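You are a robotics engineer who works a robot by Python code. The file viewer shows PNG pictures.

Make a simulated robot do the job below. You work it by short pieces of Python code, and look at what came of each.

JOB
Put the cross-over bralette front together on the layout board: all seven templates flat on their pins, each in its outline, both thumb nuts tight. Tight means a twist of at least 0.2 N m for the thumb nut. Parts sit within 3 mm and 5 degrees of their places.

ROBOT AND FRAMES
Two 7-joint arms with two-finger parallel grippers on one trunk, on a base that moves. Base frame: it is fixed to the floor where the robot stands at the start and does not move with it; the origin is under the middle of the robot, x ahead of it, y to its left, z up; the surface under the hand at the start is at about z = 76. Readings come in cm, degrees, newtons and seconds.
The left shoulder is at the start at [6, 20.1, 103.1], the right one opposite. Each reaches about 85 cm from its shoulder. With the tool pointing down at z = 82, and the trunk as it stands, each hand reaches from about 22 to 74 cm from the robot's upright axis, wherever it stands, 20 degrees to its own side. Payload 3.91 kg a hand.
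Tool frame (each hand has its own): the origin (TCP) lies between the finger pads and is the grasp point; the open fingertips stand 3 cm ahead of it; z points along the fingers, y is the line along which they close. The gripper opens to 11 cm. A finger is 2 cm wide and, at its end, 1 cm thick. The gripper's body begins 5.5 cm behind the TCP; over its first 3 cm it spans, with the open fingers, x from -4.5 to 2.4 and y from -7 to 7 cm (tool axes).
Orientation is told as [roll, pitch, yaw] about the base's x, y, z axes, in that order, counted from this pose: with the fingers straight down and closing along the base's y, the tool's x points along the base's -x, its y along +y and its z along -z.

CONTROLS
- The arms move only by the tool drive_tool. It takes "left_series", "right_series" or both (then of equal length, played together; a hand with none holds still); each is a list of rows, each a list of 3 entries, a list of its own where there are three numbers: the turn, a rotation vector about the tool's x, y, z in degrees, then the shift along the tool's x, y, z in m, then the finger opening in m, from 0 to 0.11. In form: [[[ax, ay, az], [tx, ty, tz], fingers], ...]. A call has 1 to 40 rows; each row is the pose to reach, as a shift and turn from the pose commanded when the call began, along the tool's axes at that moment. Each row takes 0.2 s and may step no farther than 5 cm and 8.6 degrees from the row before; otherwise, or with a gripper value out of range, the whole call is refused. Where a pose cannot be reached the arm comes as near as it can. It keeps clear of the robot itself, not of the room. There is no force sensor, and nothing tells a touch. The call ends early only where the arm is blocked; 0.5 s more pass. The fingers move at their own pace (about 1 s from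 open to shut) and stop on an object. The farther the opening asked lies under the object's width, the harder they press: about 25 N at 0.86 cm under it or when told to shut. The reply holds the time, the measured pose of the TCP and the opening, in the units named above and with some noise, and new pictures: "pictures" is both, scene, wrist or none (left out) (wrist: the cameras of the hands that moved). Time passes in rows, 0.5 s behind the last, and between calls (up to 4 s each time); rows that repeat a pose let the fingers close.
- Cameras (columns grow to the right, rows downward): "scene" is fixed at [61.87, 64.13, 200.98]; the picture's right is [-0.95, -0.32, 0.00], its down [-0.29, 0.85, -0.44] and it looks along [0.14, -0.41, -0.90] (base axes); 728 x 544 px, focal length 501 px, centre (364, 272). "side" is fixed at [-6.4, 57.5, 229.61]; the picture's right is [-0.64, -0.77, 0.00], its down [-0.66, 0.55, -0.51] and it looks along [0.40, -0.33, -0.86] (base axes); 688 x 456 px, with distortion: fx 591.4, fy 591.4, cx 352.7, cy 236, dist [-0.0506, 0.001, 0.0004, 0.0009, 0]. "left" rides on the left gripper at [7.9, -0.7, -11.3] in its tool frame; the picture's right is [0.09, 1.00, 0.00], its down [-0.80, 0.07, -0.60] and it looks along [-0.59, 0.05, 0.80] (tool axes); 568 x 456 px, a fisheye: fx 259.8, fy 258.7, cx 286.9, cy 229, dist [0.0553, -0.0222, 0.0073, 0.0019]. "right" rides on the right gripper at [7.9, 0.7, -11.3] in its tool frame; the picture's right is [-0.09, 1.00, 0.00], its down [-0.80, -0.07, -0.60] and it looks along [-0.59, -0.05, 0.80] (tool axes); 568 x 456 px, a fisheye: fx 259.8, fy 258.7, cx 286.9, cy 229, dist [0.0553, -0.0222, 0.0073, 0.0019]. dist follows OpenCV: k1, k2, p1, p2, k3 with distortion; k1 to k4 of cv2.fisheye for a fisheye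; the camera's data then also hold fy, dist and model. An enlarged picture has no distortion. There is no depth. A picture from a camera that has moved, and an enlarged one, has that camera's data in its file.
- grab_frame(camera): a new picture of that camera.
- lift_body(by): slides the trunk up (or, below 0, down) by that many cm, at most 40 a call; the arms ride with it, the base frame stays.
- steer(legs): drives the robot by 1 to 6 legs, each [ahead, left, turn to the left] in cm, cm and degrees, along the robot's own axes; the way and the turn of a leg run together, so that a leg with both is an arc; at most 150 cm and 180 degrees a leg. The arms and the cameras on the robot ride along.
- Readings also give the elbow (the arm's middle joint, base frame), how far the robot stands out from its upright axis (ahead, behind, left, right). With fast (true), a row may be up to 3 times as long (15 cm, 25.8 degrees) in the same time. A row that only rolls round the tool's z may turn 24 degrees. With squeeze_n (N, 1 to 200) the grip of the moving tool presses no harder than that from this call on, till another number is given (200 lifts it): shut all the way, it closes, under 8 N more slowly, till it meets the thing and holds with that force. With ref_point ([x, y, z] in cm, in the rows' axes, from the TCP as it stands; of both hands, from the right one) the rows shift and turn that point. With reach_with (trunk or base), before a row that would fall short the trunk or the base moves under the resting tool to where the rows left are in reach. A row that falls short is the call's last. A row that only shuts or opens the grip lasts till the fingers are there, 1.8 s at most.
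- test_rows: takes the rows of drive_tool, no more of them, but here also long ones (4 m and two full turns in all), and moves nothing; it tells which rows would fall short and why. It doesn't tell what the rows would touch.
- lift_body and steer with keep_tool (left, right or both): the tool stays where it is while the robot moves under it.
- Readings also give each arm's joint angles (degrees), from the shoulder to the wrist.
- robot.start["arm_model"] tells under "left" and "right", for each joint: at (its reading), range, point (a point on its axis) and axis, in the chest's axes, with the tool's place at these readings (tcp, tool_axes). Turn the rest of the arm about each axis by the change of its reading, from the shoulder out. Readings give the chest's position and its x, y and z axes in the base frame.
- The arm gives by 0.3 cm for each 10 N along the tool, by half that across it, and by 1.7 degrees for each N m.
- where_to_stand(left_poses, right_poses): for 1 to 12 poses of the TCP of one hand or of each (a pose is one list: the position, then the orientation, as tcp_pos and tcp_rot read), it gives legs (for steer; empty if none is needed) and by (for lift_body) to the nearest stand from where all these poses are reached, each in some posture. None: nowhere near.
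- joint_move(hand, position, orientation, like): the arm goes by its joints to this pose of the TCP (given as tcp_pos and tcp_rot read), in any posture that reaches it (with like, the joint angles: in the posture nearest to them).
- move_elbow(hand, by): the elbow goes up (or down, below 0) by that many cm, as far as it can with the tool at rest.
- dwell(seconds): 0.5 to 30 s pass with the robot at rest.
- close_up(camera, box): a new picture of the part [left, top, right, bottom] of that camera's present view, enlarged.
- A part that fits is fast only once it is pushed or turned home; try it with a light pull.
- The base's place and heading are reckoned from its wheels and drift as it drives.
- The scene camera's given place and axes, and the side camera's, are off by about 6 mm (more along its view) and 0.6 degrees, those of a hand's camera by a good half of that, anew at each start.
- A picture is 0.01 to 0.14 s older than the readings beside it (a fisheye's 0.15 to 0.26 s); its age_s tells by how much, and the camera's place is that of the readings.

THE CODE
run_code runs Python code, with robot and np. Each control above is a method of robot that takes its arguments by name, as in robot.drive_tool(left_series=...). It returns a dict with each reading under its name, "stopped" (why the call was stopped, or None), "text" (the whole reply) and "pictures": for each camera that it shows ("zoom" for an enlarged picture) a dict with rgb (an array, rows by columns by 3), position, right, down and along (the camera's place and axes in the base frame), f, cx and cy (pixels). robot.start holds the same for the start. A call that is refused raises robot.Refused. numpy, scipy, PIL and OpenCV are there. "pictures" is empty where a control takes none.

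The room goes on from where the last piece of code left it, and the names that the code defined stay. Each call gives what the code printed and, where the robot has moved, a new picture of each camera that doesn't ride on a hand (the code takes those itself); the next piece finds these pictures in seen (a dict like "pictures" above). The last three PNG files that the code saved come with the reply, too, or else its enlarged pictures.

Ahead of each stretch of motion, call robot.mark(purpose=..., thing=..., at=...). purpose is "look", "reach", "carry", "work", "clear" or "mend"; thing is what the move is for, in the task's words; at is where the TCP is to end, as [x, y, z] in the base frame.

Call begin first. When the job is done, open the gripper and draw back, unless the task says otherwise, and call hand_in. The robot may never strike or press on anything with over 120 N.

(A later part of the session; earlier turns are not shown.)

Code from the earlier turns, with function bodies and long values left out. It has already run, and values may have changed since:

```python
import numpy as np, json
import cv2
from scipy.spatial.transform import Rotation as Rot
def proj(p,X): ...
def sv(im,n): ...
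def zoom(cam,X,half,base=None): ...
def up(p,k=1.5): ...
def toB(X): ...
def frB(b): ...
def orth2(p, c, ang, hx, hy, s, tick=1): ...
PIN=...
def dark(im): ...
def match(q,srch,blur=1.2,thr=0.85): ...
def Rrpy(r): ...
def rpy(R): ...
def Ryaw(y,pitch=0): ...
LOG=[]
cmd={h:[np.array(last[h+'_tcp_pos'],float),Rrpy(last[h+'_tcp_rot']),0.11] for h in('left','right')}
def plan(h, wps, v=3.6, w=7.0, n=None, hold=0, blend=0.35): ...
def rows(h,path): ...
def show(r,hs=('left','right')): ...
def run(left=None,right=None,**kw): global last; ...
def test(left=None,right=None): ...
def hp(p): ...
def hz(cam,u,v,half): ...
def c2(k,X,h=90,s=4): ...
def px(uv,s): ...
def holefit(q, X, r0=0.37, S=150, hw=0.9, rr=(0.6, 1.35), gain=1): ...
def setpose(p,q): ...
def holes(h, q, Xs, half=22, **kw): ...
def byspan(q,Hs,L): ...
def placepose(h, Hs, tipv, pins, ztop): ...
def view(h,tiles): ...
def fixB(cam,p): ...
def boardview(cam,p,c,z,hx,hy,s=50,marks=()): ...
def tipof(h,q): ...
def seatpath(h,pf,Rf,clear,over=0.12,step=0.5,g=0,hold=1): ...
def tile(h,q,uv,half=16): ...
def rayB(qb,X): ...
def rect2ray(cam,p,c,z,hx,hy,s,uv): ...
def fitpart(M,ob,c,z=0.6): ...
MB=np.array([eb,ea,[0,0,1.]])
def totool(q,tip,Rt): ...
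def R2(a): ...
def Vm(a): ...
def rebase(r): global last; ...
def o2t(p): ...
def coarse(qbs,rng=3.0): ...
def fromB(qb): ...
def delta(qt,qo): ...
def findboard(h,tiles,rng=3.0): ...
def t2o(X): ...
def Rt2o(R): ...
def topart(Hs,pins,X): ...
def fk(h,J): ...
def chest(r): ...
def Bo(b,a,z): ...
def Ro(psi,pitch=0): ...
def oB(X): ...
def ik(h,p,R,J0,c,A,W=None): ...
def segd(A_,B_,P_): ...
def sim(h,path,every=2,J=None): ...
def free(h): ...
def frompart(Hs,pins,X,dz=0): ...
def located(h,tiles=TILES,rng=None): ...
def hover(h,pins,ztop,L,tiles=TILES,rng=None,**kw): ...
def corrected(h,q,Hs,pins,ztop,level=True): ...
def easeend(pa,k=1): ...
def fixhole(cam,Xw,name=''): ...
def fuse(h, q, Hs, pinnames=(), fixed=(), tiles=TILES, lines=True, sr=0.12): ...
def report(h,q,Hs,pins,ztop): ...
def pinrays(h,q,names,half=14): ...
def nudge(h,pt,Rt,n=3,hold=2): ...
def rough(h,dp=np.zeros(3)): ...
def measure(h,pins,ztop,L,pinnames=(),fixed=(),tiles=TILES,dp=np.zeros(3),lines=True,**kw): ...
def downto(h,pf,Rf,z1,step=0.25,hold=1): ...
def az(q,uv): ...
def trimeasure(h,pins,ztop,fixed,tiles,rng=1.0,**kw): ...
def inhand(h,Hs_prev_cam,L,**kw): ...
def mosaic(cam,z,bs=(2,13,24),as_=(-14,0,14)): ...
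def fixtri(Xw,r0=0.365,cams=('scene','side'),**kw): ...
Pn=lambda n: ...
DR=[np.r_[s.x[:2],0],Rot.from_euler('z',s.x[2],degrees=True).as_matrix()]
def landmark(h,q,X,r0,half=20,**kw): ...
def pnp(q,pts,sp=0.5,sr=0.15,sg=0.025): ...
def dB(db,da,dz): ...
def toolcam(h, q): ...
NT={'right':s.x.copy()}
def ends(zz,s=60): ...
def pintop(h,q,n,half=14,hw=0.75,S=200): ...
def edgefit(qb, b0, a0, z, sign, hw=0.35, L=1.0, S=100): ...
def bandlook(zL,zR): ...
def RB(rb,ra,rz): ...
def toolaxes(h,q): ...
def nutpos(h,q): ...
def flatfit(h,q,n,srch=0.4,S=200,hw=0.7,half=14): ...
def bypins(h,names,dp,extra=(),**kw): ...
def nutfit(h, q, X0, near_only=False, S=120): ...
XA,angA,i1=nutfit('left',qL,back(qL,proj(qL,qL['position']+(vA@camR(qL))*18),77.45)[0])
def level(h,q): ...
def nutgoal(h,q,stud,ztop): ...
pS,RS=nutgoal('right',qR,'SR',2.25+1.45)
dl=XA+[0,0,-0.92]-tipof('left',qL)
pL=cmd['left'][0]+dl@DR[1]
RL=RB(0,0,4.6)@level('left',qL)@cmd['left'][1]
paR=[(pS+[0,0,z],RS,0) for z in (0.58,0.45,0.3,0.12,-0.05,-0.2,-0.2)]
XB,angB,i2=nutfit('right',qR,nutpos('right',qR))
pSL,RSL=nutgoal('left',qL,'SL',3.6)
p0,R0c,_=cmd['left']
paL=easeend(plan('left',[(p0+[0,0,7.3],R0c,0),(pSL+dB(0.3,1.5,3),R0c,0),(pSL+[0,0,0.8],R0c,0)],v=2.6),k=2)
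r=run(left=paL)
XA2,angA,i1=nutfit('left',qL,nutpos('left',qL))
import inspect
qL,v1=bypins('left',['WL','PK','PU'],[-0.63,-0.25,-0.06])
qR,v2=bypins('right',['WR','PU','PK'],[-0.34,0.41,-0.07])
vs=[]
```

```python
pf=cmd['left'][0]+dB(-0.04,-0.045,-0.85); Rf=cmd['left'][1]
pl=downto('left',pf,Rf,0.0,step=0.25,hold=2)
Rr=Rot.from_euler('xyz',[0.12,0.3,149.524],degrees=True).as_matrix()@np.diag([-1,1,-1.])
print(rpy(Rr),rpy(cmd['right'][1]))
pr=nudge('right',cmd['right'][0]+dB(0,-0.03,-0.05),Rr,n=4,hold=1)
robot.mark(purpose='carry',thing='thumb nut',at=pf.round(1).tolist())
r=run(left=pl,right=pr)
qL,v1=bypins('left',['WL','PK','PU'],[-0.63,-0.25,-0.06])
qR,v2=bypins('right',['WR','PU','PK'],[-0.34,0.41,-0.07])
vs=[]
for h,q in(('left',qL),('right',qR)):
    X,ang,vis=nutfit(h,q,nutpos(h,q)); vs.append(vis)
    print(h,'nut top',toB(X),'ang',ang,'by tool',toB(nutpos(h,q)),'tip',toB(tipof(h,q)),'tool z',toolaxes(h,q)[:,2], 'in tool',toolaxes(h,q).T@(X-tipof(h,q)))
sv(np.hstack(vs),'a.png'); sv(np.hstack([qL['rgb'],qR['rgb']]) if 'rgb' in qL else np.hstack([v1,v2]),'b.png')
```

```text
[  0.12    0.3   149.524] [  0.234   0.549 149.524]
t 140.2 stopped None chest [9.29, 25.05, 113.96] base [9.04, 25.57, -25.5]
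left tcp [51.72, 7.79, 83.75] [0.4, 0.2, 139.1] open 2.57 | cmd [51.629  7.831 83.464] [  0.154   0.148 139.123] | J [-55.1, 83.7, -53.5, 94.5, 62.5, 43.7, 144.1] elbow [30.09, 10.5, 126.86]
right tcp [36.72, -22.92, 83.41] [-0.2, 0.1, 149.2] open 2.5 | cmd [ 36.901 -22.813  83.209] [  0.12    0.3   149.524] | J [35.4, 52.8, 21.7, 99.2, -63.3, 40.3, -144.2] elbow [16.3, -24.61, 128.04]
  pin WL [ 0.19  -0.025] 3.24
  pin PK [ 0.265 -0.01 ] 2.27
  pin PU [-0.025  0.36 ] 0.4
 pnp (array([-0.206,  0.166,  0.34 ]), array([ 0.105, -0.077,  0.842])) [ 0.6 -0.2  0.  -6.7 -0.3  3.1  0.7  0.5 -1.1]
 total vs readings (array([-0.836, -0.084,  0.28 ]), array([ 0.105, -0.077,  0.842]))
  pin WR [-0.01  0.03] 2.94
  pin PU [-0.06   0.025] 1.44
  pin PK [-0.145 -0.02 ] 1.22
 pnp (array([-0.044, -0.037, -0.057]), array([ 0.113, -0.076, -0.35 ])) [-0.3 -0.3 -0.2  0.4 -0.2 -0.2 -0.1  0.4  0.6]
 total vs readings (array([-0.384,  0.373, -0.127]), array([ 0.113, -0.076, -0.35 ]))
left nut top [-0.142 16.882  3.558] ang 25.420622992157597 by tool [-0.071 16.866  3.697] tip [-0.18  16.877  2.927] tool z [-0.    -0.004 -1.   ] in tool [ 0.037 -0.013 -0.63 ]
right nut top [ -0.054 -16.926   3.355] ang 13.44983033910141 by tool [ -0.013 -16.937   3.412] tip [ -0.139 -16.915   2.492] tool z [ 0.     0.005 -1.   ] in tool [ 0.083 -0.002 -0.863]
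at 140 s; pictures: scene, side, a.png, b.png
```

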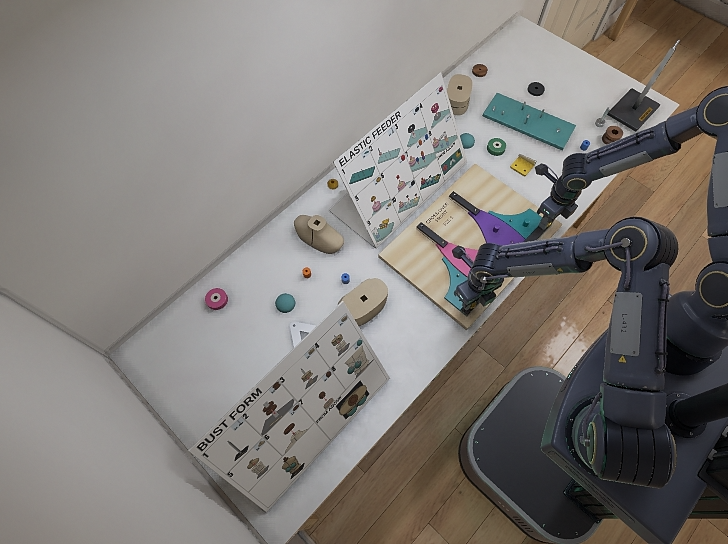

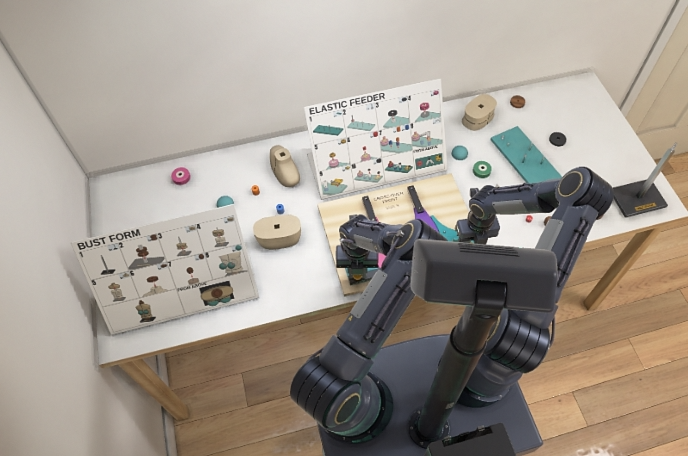

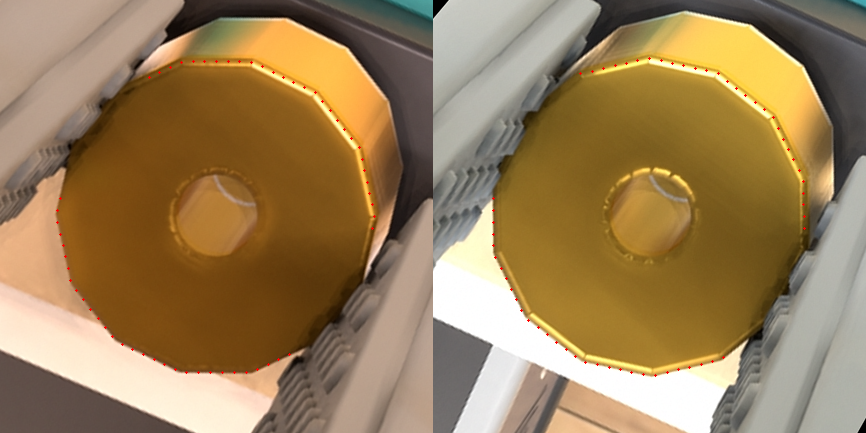

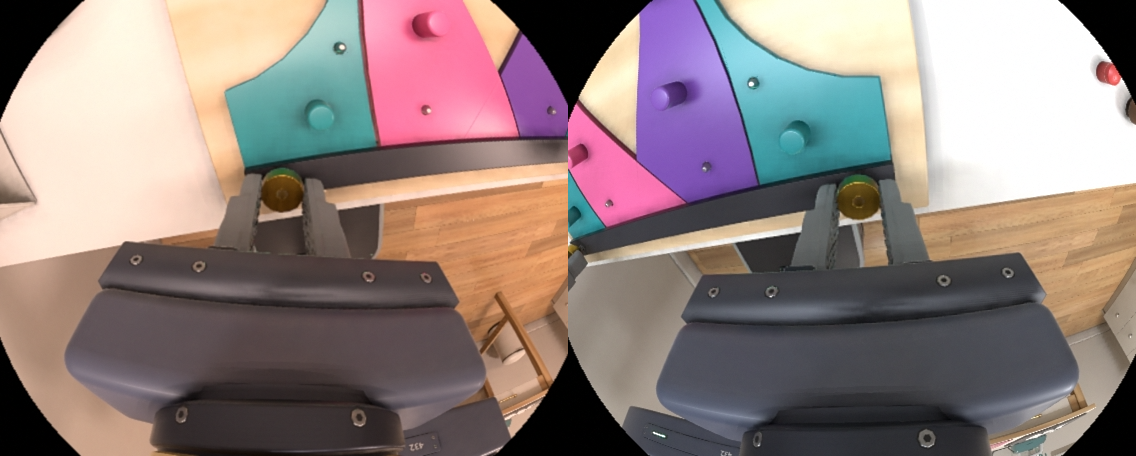

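```python
for k in range(2):
    qL,v1=bypins('left',['WL','PK','PU'],[-0.80,-0.15,-0.06],srch=0.3)
    X,ang,vis=nutfit('left',qL,nutpos('left',qL)); h,q='left',qL
    print(h,'nut top',toB(X),'ang',ang,'by tool',toB(nutpos(h,q)),'tip',toB(tipof(h,q)),'tool z',toolaxes(h,q)[:,2], 'in tool',toolaxes(h,q).T@(X-tipof(h,q)))
    f=robot.grab_frame(camera='left'); print(f['text'][:600])
sv(v1,'a.png')
z=zoom('scene',frB([0,16.941,2.5]),61); sv(boardview('scene',z,(0,16.941),2.25,3.5,5,90,[(0,16.941)]),'b.png')
```

```text
pin WL [-0.005 -0.005] 3.21
  pin PK [0.065 0.01 ] 2.32
  pin PU [0.13  0.245] 0.41
 pnp (array([0.05 , 0.083, 0.167]), array([-0.129,  0.062, -0.209])) [ 0.6 -0.1 -0.  -0.9  0.6  0.2  0.3 -0.3  0.1]
 total vs readings (array([-0.75 , -0.067,  0.107]), array([-0.129,  0.062, -0.209]))
left nut top [-0.058 17.004  3.372] ang 24.071124278770903 by tool [ 0.02  16.989  3.522] tip [-0.09  16.998  2.752] tool z [-0.003 -0.008 -1.   ] in tool [ 0.031 -0.009 -0.62 ]
taken
  pin WL [-0.005 -0.005] 3.23
  pin PK [0.065 0.01 ] 2.31
  pin PU [0.13  0.245] 0.41
 pnp (array([0.05 , 0.083, 0.167]), array([-0.129,  0.062, -0.209])) [ 0.6 -0.1 -0.  -0.9  0.6  0.2  0.3 -0.3  0.1]
 total vs readings (array([-0.75 , -0.067,  0.107]), array([-0.129,  0.062, -0.209]))
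left nut top [-0.057 17.004  3.373] ang 23.96512195785531 by tool [ 0.02  16.989  3.522] tip [-0.09  16.998  2.752] tool z [-0.003 -0.008 -1.   ] in tool [ 0.032 -0.009 -0.621]
taken
at 140 s; pictures: a.png, b.png
```

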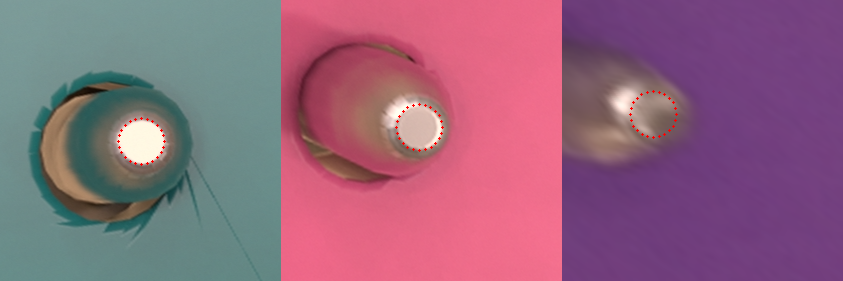

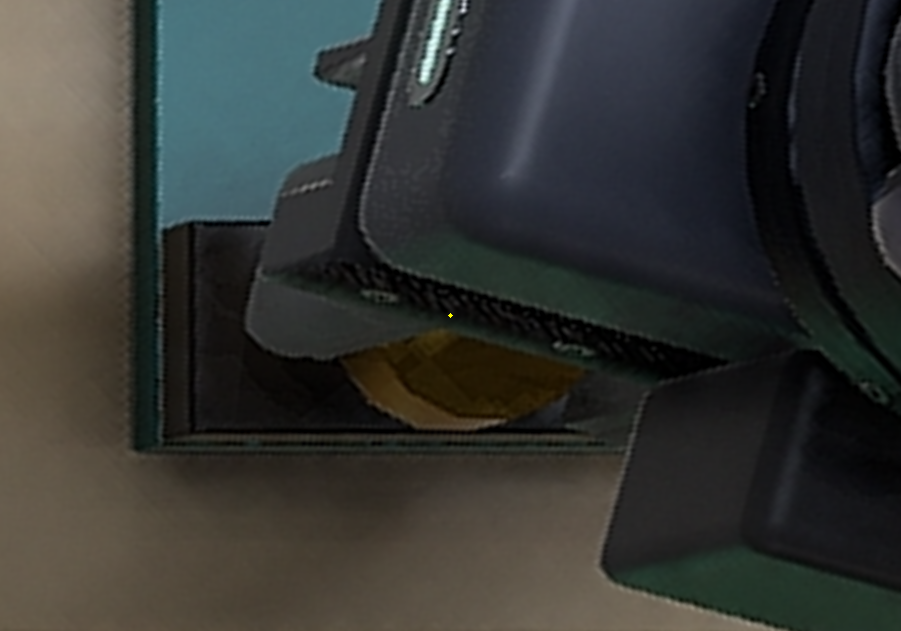

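```python
for h in('left','right'):
    print(h,[j['range'] for j in robot.start['arm_model'][h]['joints']] if 'joints' in robot.start['arm_model'][h] else robot.start['arm_model'][h])
def roll(h,deg,n=None,start=None,g=None):
    p,R,g0=cmd[h] if start is None else start; g=g0 if g is None else g
    if n is None: n=int(np.ceil(abs(deg)/23.0))+1
    w=np.ones(n); w[0]=w[-1]=0.5; a=np.cumsum(w)/w.sum()*deg
    return [(p.copy(),R@Rot.from_euler('z',x,degrees=True).as_matrix(),g) for x in a]
pl=roll('left',308.6); pr=roll('right',308.6); print(len(pl))
print([np.round(x[0],1).tolist() for x in rows('left',pl)])
test(left=pl,right=pr)
for c,r_ in LOG[-4:]: print(c['left'][0],r_['left_tcp_pos'],c['right'][0],r_['right_tcp_pos'])
```

```text
left {'at': [17.8, 6.32, -1.44, 93.08, -19.45, 74.62, -15.01], 'range': [[-129.0, 129.0], [-84.0, 118.0], [-147.0, 147.0], [2.0, 152.0], [-164.0, 164.0], [-115.0, 115.0], [-172.0, 172.0]], 'point': [[5.89, 14.61, -15.09], [5.87, 20.12, 0.03], [6.92, 23.9, 9.39], [9.37, 32.71, 31.21], [18.68, 35.2, 28.57], [38.44, 40.5, 22.98], [38.45, 40.5, 15.98]], 'axis': [[-0.0012, 0.3428, 0.9394], [-0.3053, 0.8944, -0.3267], [-0.1037, -0.3723, -0.9223], [-0.329, 0.888, -0.3215], [-0.9317, -0.2496, 0.2638], [-0.2589, 0.9659, -0.0002], [-0.0015, -0.0002, 1.0]], 'slides': [False, False, False, False, False, False, False], 'tcp': [38.47, 40.5, 2.48], 'tool_axes': [[-1.0, 0.0001, -0.0015], [0.0001, 1.0, 0.0002], [0.0015, 0.0002, -1.0]]}
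right {'at': [-3.29, 5.76, -9.97, 103.46, -20.21, 69.67, 0.28], 'range': [[-129.0, 129.0], [-84.0, 118.0], [-147.0, 147.0], [2.0, 152.0], [-164.0, 164.0], [-115.0, 115.0], [-172.0, 172.0]], 'point': [[5.89, -14.64, -15.09], [5.87, -20.16, 0.03], [6.87, -23.56, 9.52], [9.22, -31.51, 31.69], [18.58, -31.46, 28.23], [38.49, -31.36, 20.89], [38.5, -31.36, 13.89]], 'axis': [[0.0012, 0.3431, -0.9393], [-0.0579, 0.9378, 0.3424], [0.099, -0.3359, 0.9367], [0.115, 0.9389, 0.3245], [0.9383, 0.0047, -0.3459], [-0.0048, 1.0, 0.0004], [0.0016, 0.0004, -1.0]], 'slides': [False, False, False, False, False, False, False], 'tcp': [38.52, -31.36, 0.39], 'tool_axes': [[-1.0, 0.0001, -0.0016], [0.0001, 1.0, 0.0004], [0.0016, 0.0004, -1.0]]}
15
[[0.0, -0.0, 11.0], [0.0, 0.0, 33.1], [0.0, 0.0, 55.1], [0.0, 0.0, 77.1], [-0.0, -0.0, 99.2], [-0.0, -0.0, 121.2], [-0.0, -0.0, 143.3], [-0.0, 0.0, 165.3], [-0.0, 0.0, -172.6], [-0.0, 0.0, -150.6], [-0.0, 0.0, -128.6], [-0.0, 0.0, -106.5], [0.0, -0.0, -84.5], [0.0, -0.0, -62.4], [0.0, -0.0, -51.4]]
15 left hand would fall short: row 9, 10, 11, 12, 13, 14, 15 (row 9: joint 7 at its end (1 is at the shoulder); short by 0.0 cm and 138.0 degrees; another posture of the arm reaches the last pose; with reach_with the robot looks for a place from which the rows are in reach)
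right hand would fall short: row 9, 10, 11, 12, 13, 14, 15 (row 9: joint 7 at its end (1 is at the shoulder); short by 0.0 cm and 137.0 degrees; another posture of the arm reaches the last pose; with reach_with the robot looks for a place from which the rows are in reach)
[65.187 18.317 81.65 ] [65.26, 18.31, 81.97] [ 36.938 -22.771  84.109] [36.68, -22.88, 84.43]
[65.166 18.346 79.424] [65.03, 18.24, 79.77] [ 36.914 -22.786  83.259] [36.85, -22.8, 83.67]
[51.685  7.855 84.314] [51.59, 7.74, 84.62] [ 36.914 -22.786  83.259] [36.84, -22.8, 83.67]
[51.629  7.831 83.464] [51.72, 7.79, 83.75] [ 36.901 -22.813  83.209] [36.72, -22.92, 83.41]
at 140 s; pictures: scene, side
```

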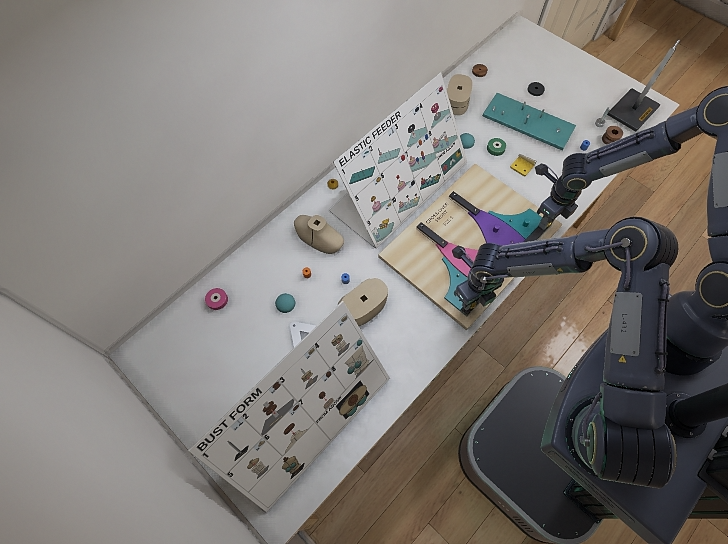

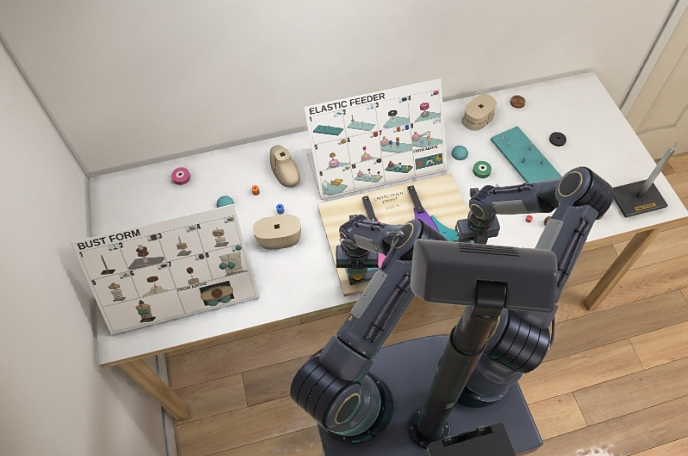

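```python
def rows(h,path):
    p0,R0_,_=cmd[h]; out=[]; prev=np.zeros(3)
    for p,R,g in path:
        rv=np.degrees(Rot.from_matrix(R0_.T@R).as_rotvec()); m=np.linalg.norm(rv)
        if m>1e-6:
            alt=rv*(1-360/m)
            if np.linalg.norm(alt-prev)<np.linalg.norm(rv-prev): rv=alt
        rv=np.where(np.abs(rv)<1e-7,0,rv); t=R0_.T@(p-p0)/100; t=np.where(np.abs(t)<1e-9,0,t)
        out.append([rv.tolist(),t.tolist(),float(np.clip(g,0,.11))]); prev=rv
    return out
print([np.round(x[0],1).tolist() for x in rows('left',pl)])
test(left=pl,right=pr)
# sweep of the hand cameras and bodies
for h in('left','right'):
    P=np.array([[oB(p+R@[x,y,z]) for x,y,z in [(10.7,-2.2,-12),(10.7,2.2,-12),(2.4,7,-6),(2.4,-7,-6),(-4.5,7,-6),(-4.5,-7,-6)]] for p,R,g in (pl if h=='left' else pr)])
    print(h,P.reshape(-1,3).min(0),P.reshape(-1,3).max(0))
```

```text
[[0.0, 0.0, 11.0], [0.0, 0.0, 33.1], [0.0, 0.0, 55.1], [0.0, 0.0, 77.1], [0.0, 0.0, 99.2], [0.0, 0.0, 121.2], [0.0, 0.0, 143.3], [0.0, 0.0, 165.3], [0.0, 0.0, 187.4], [0.0, 0.0, 209.4], [0.0, 0.0, 231.4], [0.0, 0.0, 253.5], [0.0, 0.0, 275.5], [0.0, 0.0, 297.6], [0.0, 0.0, 308.6]]
15 every row is in reach
left [-10.548   6.577  89.433] [10.781 28.178 95.504]
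right [-10.856 -27.523  89.162] [10.958 -5.687 95.271]
at 140 s; pictures: scene, side
```

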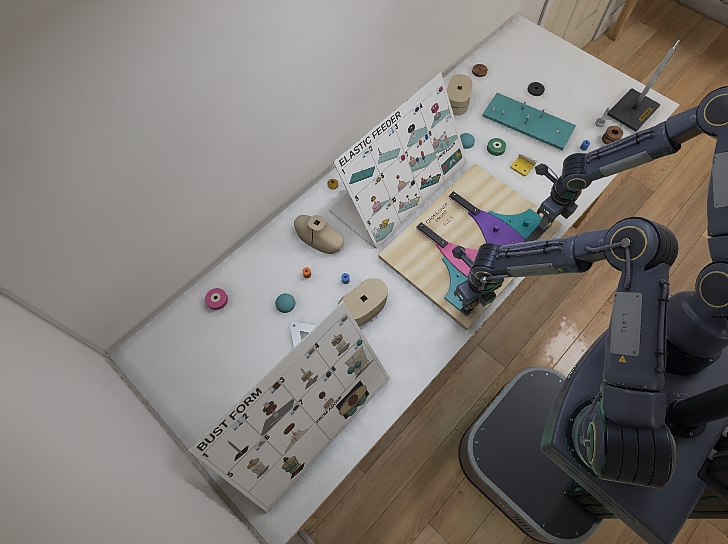

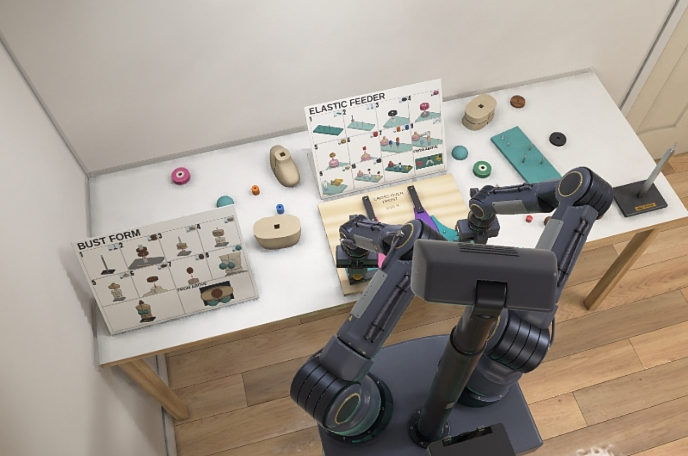

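```python
pl=nudge('left',cmd['left'][0]+dB(0,0,-0.3),cmd['left'][1],n=2,hold=1); pr=nudge('right',cmd['right'][0]+dB(0,0,-0.27),cmd['right'][1],n=2,hold=1)
robot.mark(purpose='work',thing='thumb nut',at=pl[-1][0].round(1).tolist())
r=run(left=pl,right=pr)
def meas(dl=(-0.80,-0.15,-0.06),dr=(-0.38,0.37,-0.1),nl=('WL','PK'),nr=('WR','PU','PK')):
    global qL,qR
    qL,v1=bypins('left',list(nl),dl,srch=0.35); qR,v2=bypins('right',list(nr),dr,srch=0.35); vs=[]
    for h,q in(('left',qL),('right',qR)):
        X,ang,vis=nutfit(h,q,nutpos(h,q)); vs.append(vis)
        print(h,'nut top',toB(X),'ang %.1f'%ang,'by tool',toB(nutpos(h,q)),'tip',toB(tipof(h,q)),'tool z',toolaxes(h,q)[:,2], 'in tool',toolaxes(h,q).T@(X-tipof(h,q)))
    sv(np.hstack(vs),'a.png'); sv(np.hstack([v1,v2]),'b.png')
meas()
```

```text
t 140.9 stopped None chest [9.28, 25.05, 113.96] base [9.04, 25.57, -25.5]
left tcp [51.63, 7.68, 83.6] [0.4, 0.2, 139.1] open 2.56 | cmd [51.629  7.831 83.164] [  0.154   0.148 139.123] | J [-54.9, 84.0, -53.3, 94.2, 62.6, 43.6, 144.3] elbow [30.16, 10.02, 126.94]
right tcp [36.71, -22.99, 83.17] [-0.3, 0.0, 149.2] open 2.5 | cmd [ 36.901 -22.813  82.939] [  0.12    0.3   149.524] | J [35.3, 53.2, 21.5, 99.0, -63.5, 40.1, -144.1] elbow [16.4, -24.42, 127.57]
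  pin WL [-0.23  -0.055] 3.24
  pin PK [-0.18  -0.045] 2.29
 pnp (array([ 0.233, -0.018,  0.093]), array([ 0.004, -0.014, -0.075])) [ 0.5  0.3 -0.1 -0.5 -0.2  0.3]
 total vs readings (array([-0.567, -0.168,  0.033]), array([ 0.004, -0.014, -0.075]))
  pin WR [-0.   -0.09] 2.93
  pin PU [-0.045 -0.09 ] 1.51
  pin PK [-0.12 -0.1 ] 1.19
 pnp (array([ 0.013,  0.09 , -0.05 ]), array([ 0.057, -0.037, -0.29 ])) [-0.3 -0.3 -0.2  0.3 -0.2 -0.1 -0.1  0.3  0.5]
 total vs readings (array([-0.367,  0.46 , -0.15 ]), array([ 0.057, -0.037, -0.29 ]))
left nut top [-0.156 16.95   2.892] ang 22.8 by tool [ 0.018 16.916  3.252] tip [-0.092 16.926  2.482] tool z [-0.002 -0.006 -1.   ] in tool [-0.067 -0.003 -0.41 ]
right nut top [  0.009 -16.909   3.107] ang 13.5 by tool [  0.044 -16.919   3.16 ] tip [ -0.082 -16.897   2.241] tool z [ 0.     0.006 -1.   ] in tool [ 0.09  -0.001 -0.866]
at 141 s; pictures: scene, side, a.png, b.png
```

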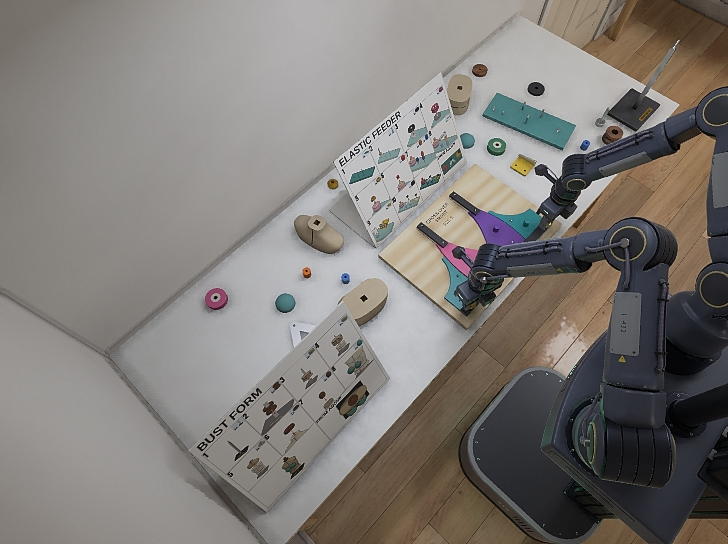

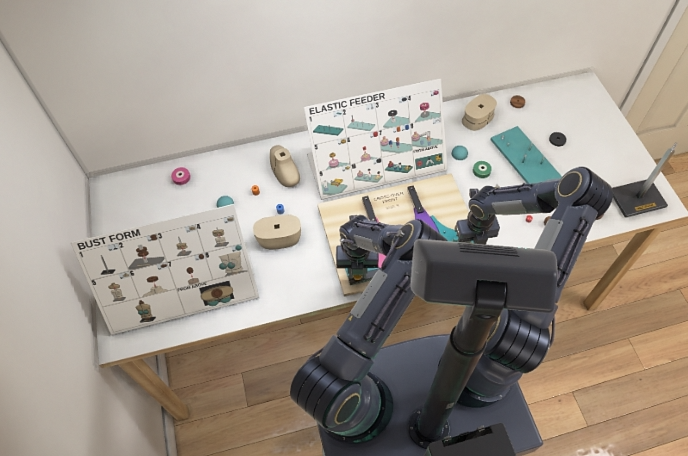

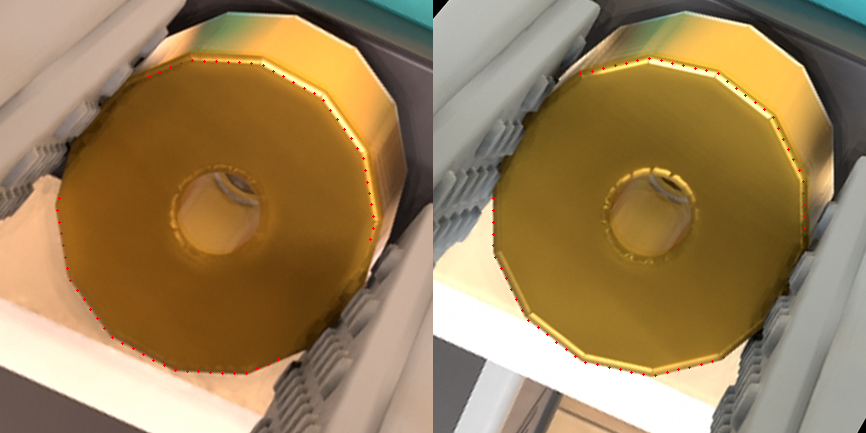

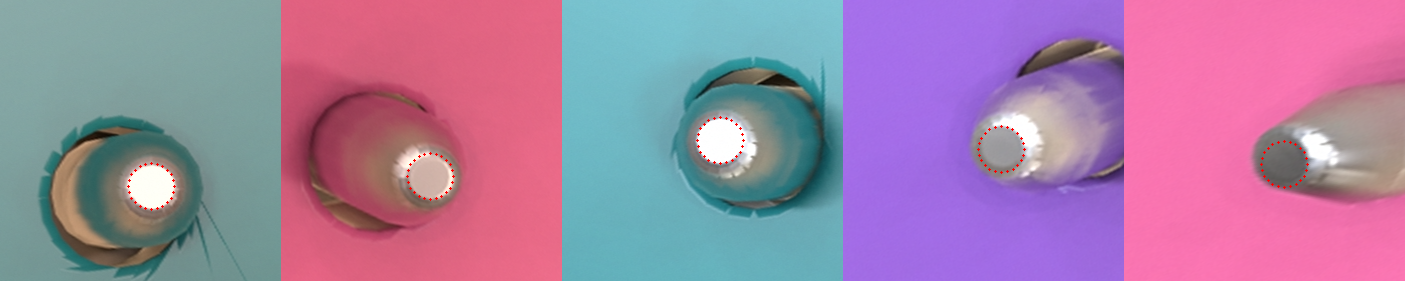

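```python
def bore(h,q,z=2.25,S=400):
    st='SL' if h=='left' else 'SR'; X=frB([PIN[st][0],PIN[st][1],z]); Xn=nutpos(h,q)
    t=tile(h,q,proj(q,Xn)[0],14); im,f=orth2(t,X,0,1.0,1.0,S); c=1.0*S
    im=im.copy()
    for r_ in(0.205,0.3):
        for a_ in np.linspace(0,2*np.pi,60): cv2.circle(im,(int(c+r_*S*np.cos(a_)),int(c+r_*S*np.sin(a_))),1,(255,0,0),-1)
    return im
sv(np.hstack([bore('left',qL),bore('right',qR)]),'a.png')
```

```text
at 141 s; pictures: a.png
```

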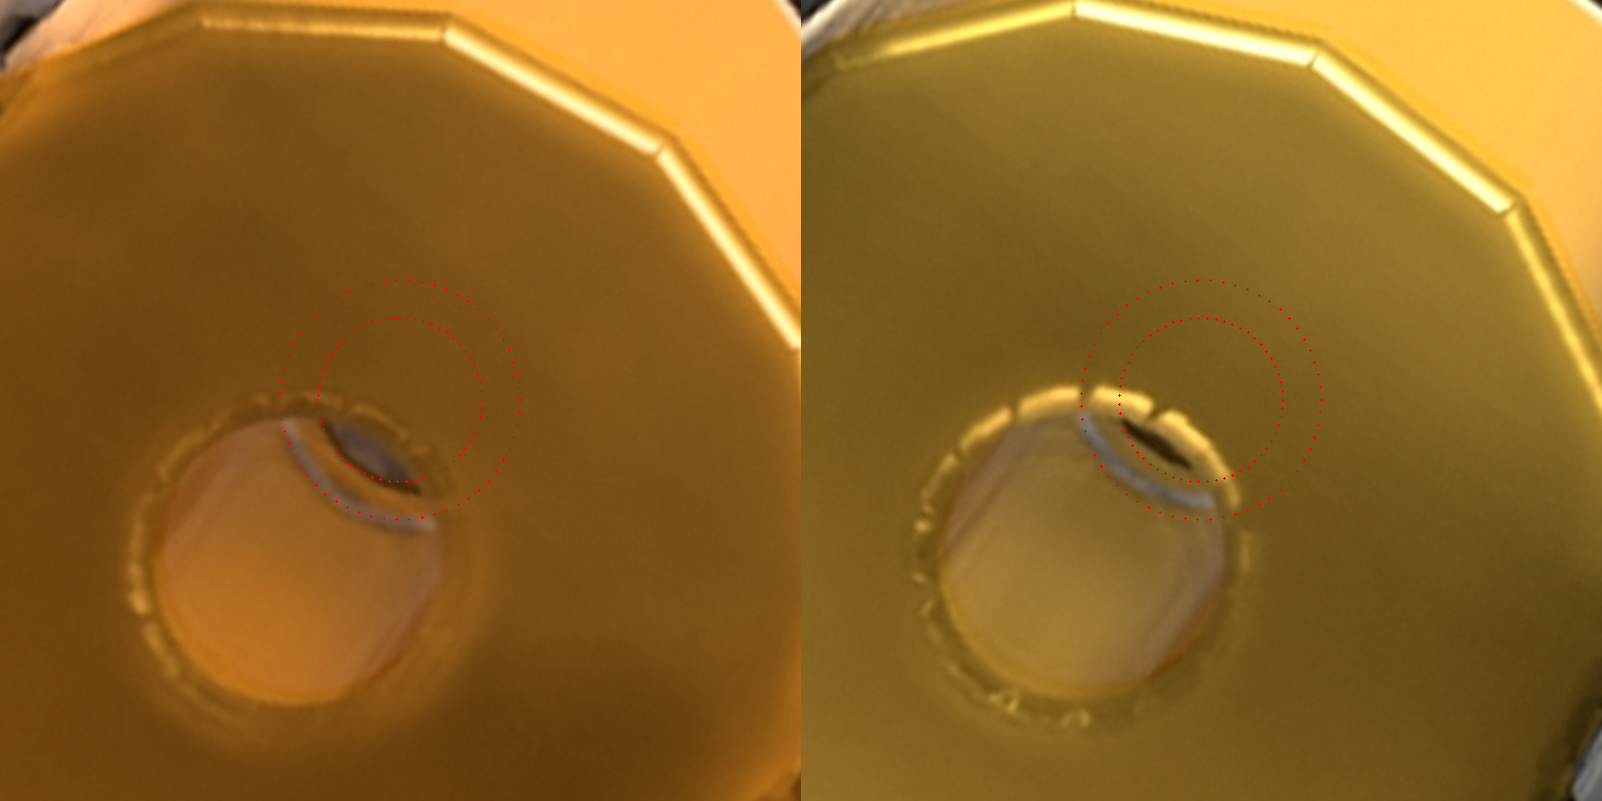

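```python
pl=nudge('left',cmd['left'][0]+dB(0,0,-0.12),cmd['left'][1],n=1,hold=0); pr=nudge('right',cmd['right'][0]+dB(0,0,-0.27),cmd['right'][1],n=1,hold=0)
pl+=roll('left',154.3,start=pl[-1]); pr+=roll('right',154.3,start=pr[-1]); pl+=[pl[-1]]; pr+=[pr[-1]]
robot.mark(purpose='work',thing='thumb nut',at=pl[-1][0].round(1).tolist())
r=run(left=pl,right=pr)
qL=rough('left',np.array([-0.6,-0.17,0.])); qR=rough('right',np.array([-0.37,0.43,-0.1]))
def bore2(h,q,S=400):
    Xn=nutpos(h,q); t=tile(h,q,proj(q,Xn)[0],34); A=toolaxes(h,q)
    # view in the plane of the nut's top, tool axes (x up)
    n=int(3.4*S); yy,xx=np.mgrid[:n,:n]; P=Xn+((n/2-yy)/S)[...,None]*A[:,0]+((xx-n/2)/S)[...,None]*A[:,1]
    uv=proj(t,P.reshape(-1,3)).reshape(n,n,2).astype(np.float32); return cv2.remap(t['rgb'],uv[...,0],uv[...,1],cv2.INTER_CUBIC)
sv(np.hstack([bore2('left',qL,220),bore2('right',qR,220)]),'a.png'); sv(np.hstack([qL['rgb'],qR['rgb']]),'b.png')
```

```text
t 143.2 stopped None chest [9.31, 25.12, 113.97] base [9.04, 25.57, -25.5]
left tcp [51.65, 7.64, 83.55] [-0.1, -0.1, -15.2] open 2.55 | cmd [51.629  7.831 83.044] [ -0.203  -0.066 -15.177] | J [-37.6, 69.9, -26.4, 94.0, 14.6, 28.0, 23.0] elbow [40.06, 16.91, 131.45]
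right tcp [36.97, -22.9, 83.08] [-0.1, -0.6, -4.9] open 2.49 | cmd [ 36.901 -22.813  82.669] [-0.238 -0.218 -4.776] | J [12.3, 51.5, -10.0, 98.9, -26.4, 25.3, -15.5] elbow [23.99, -17.86, 131.65]
at 143 s; pictures: scene, side, a.png, b.png
```

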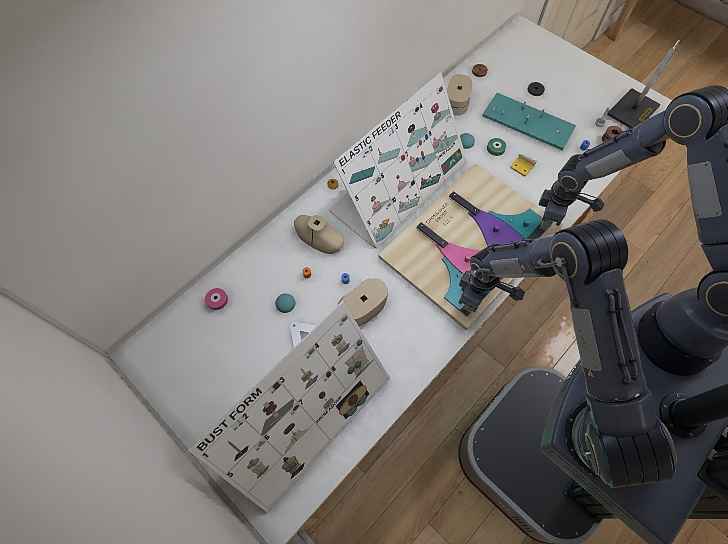

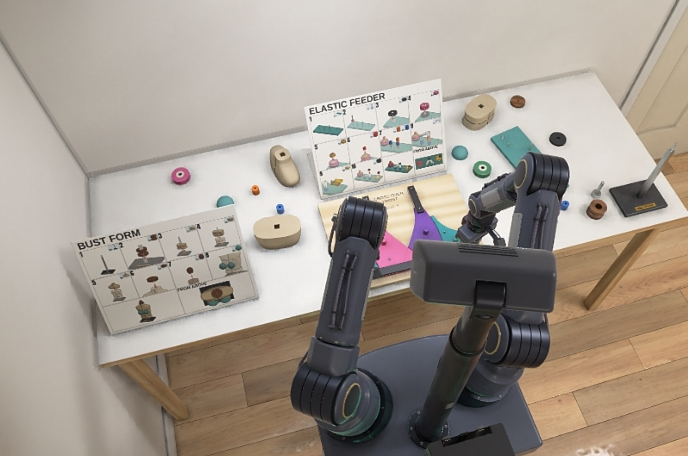

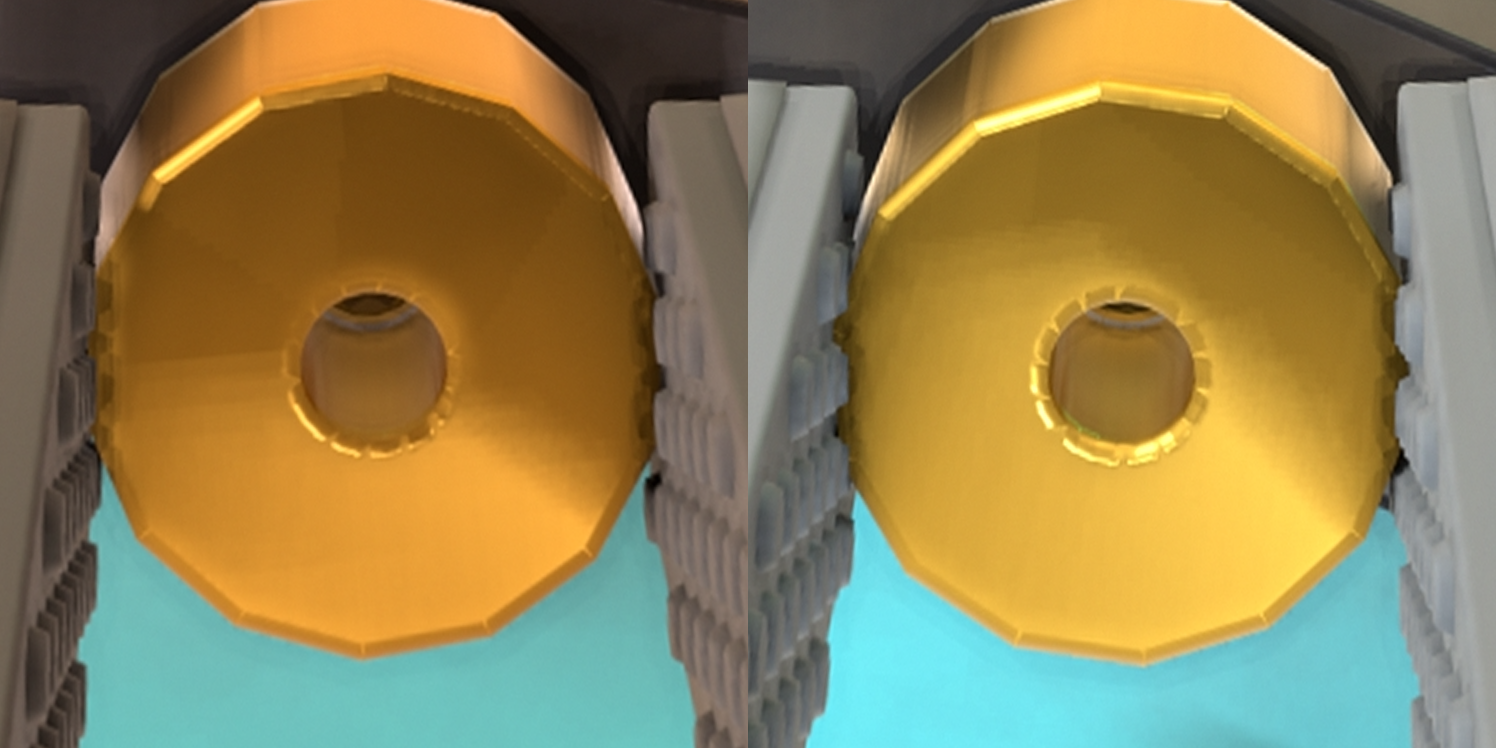

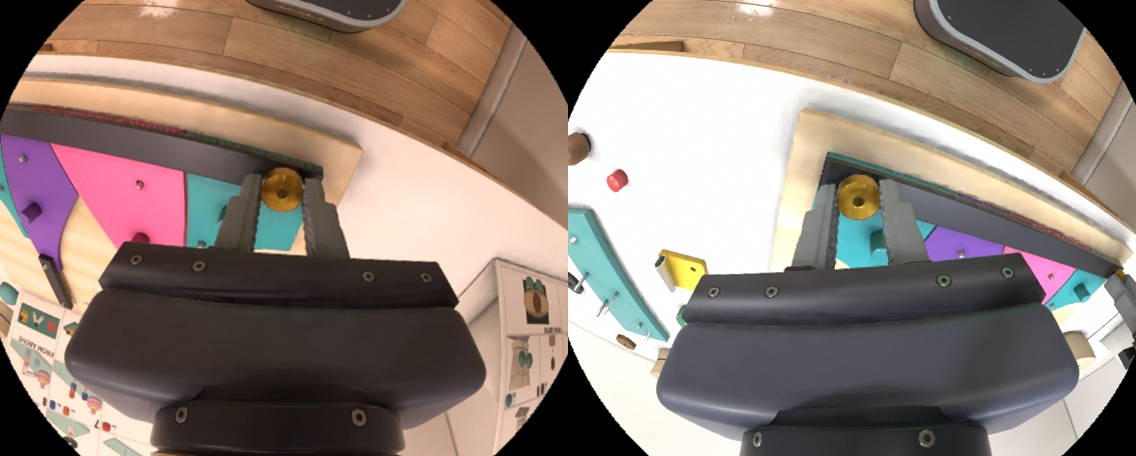

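```python
def nview(h,S=220,half=1.7,q=None):
    q=rough(h,np.zeros(3)) if q is None else q
    Xn=nutpos(h,q); t=tile(h,q,proj(q,Xn)[0],34 if half>1 else 14); A=toolaxes(h,q)
    n=int(2*half*S); yy,xx=np.mgrid[:n,:n]; P=Xn+((n/2-yy)/S)[...,None]*A[:,0]+((xx-n/2)/S)[...,None]*A[:,1]
    uv=proj(t,P.reshape(-1,3)).reshape(n,n,2).astype(np.float32); return cv2.remap(t['rgb'],uv[...,0],uv[...,1],cv2.INTER_CUBIC)
NV=[]
def views(tag):
    a=[nview(h,220,1.7) for h in('left','right')]; b=[nview(h,600,0.6) for h in('left','right')]; NV.append((tag,a,b)); return a,b
a,b=views('154')
def grid(im,st=60):
    im=im.copy()
    for y in range(0,im.shape[0],st): cv2.line(im,(0,y),(14,y),(255,0,0),1); cv2.putText(im,str(y),(16,y+4),0,0.4,(255,255,255),1)
    return im
sv(np.hstack([grid(x) for x in b]),'a.png')
for d in(180,205.7,231.4): test(left=roll('left',d),right=roll('right',d))
```

```text
9 every row is in reach
10 every row is in reach
12 every row is in reach
at 143 s; pictures: scene, side, a.png
```

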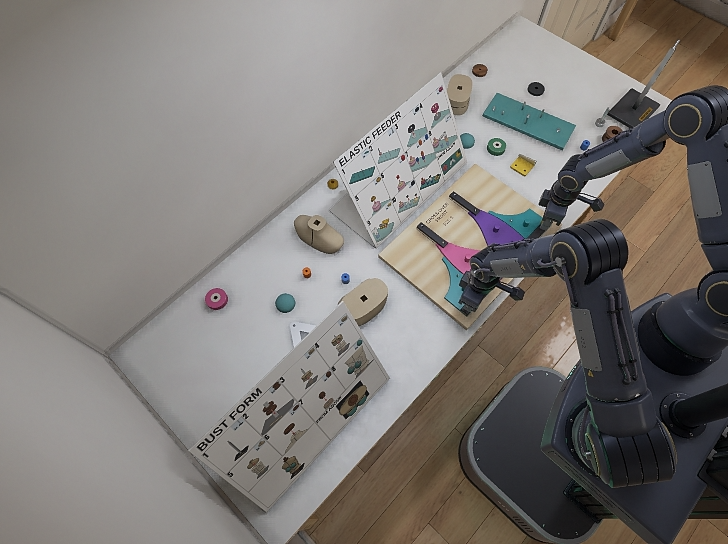

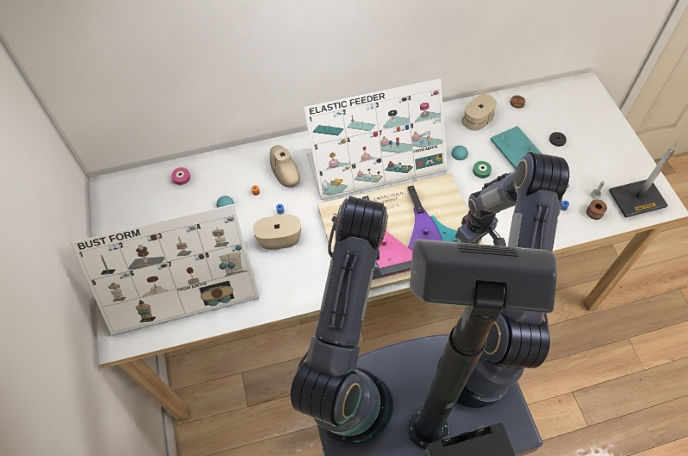

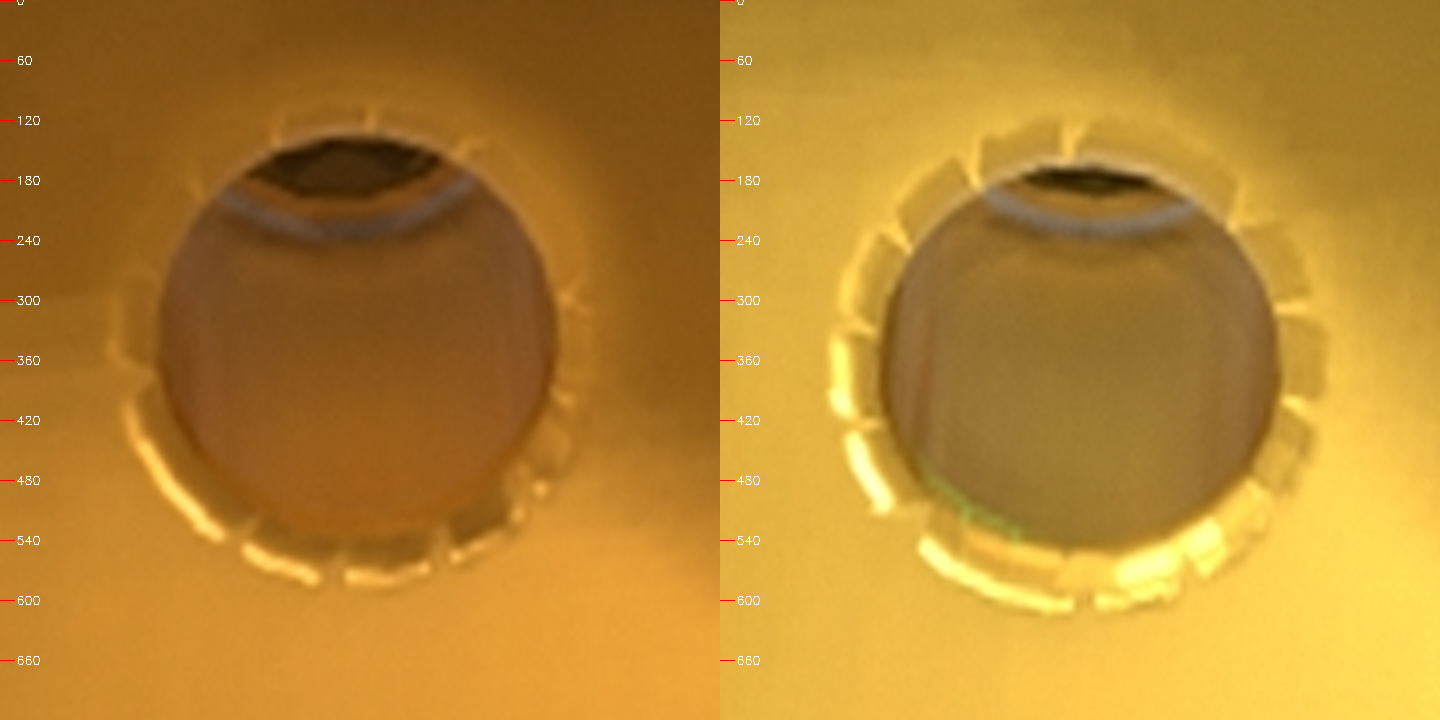

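```python
z1=hz('right',548,272,18); sv(z1['rgb'],'c.png')
pl=roll('left',205.7); pr=roll('right',205.7); pl+=[pl[-1]]; pr+=[pr[-1]]
r=run(left=pl,right=pr)
meas(dl=(-0.62,-0.17,0.0))
a,b=views('360'); sv(np.hstack([grid(x) for x in b]),'a.png'); sv(np.hstack(a),'b.png')
```

```text
t 145.5 stopped None chest [9.46, 25.02, 114.04] base [9.03, 25.57, -25.5]
left tcp [51.56, 7.82, 83.44] [0.1, 0.2, 138.6] open 2.5 | cmd [51.629  7.831 83.044] [  0.154   0.148 139.123] | J [-8.2, 66.8, 13.5, 94.0, -55.7, 39.5, -131.6] elbow [51.14, 27.71, 127.82]
right tcp [36.74, -22.97, 83.22] [0.3, 0.2, 149.2] open 2.49 | cmd [ 36.901 -22.813  82.669] [  0.12    0.3   149.524] | J [-14.6, 65.0, -49.8, 99.0, 49.8, 32.0, 130.8] elbow [33.61, -6.24, 130.06]
  pin WL [-0.13  -0.265] 0.74
  pin PK [0.03 0.09] 0.62
 pnp (array([0.294, 0.309, 0.816]), array([-0.013,  0.026,  0.17 ])) [-2.7 -0.3  0.3  1.4  0.2 -0.7]
 total vs readings (array([-0.326,  0.139,  0.816]), array([-0.013,  0.026,  0.17 ]))
  pin WR [ 0.115 -0.33 ] 0.44
  pin PU [-0.33   0.085] 0.09
  pin PK [-0.345  0.045] 0.48
 pnp (array([-0.047,  0.417, -0.954]), array([ 0.971, -0.667, -0.869])) [-0.6 -0.6 -0.3  9.4 -0.   0.7 -0.7  0.3  0.1]
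 total vs readings (array([-0.427,  0.787, -1.054]), array([ 0.971, -0.667, -0.869]))
left nut top [ 0.114 17.248  3.775] ang 19.8 by tool [ 0.172 17.233  3.899] tip [ 0.063 17.246  3.128] tool z [-0.    -0.003 -1.   ] in tool [ 0.05  -0.014 -0.646]
right nut top [ -0.191 -16.254   2.05 ] ang 12.5 by tool [ -0.153 -16.267   2.083] tip [ -0.274 -16.235   1.163] tool z [ 0.009  0.012 -1.   ] in tool [ 0.086 -0.003 -0.886]
at 146 s; pictures: scene, side, c.png, a.png, b.png
```

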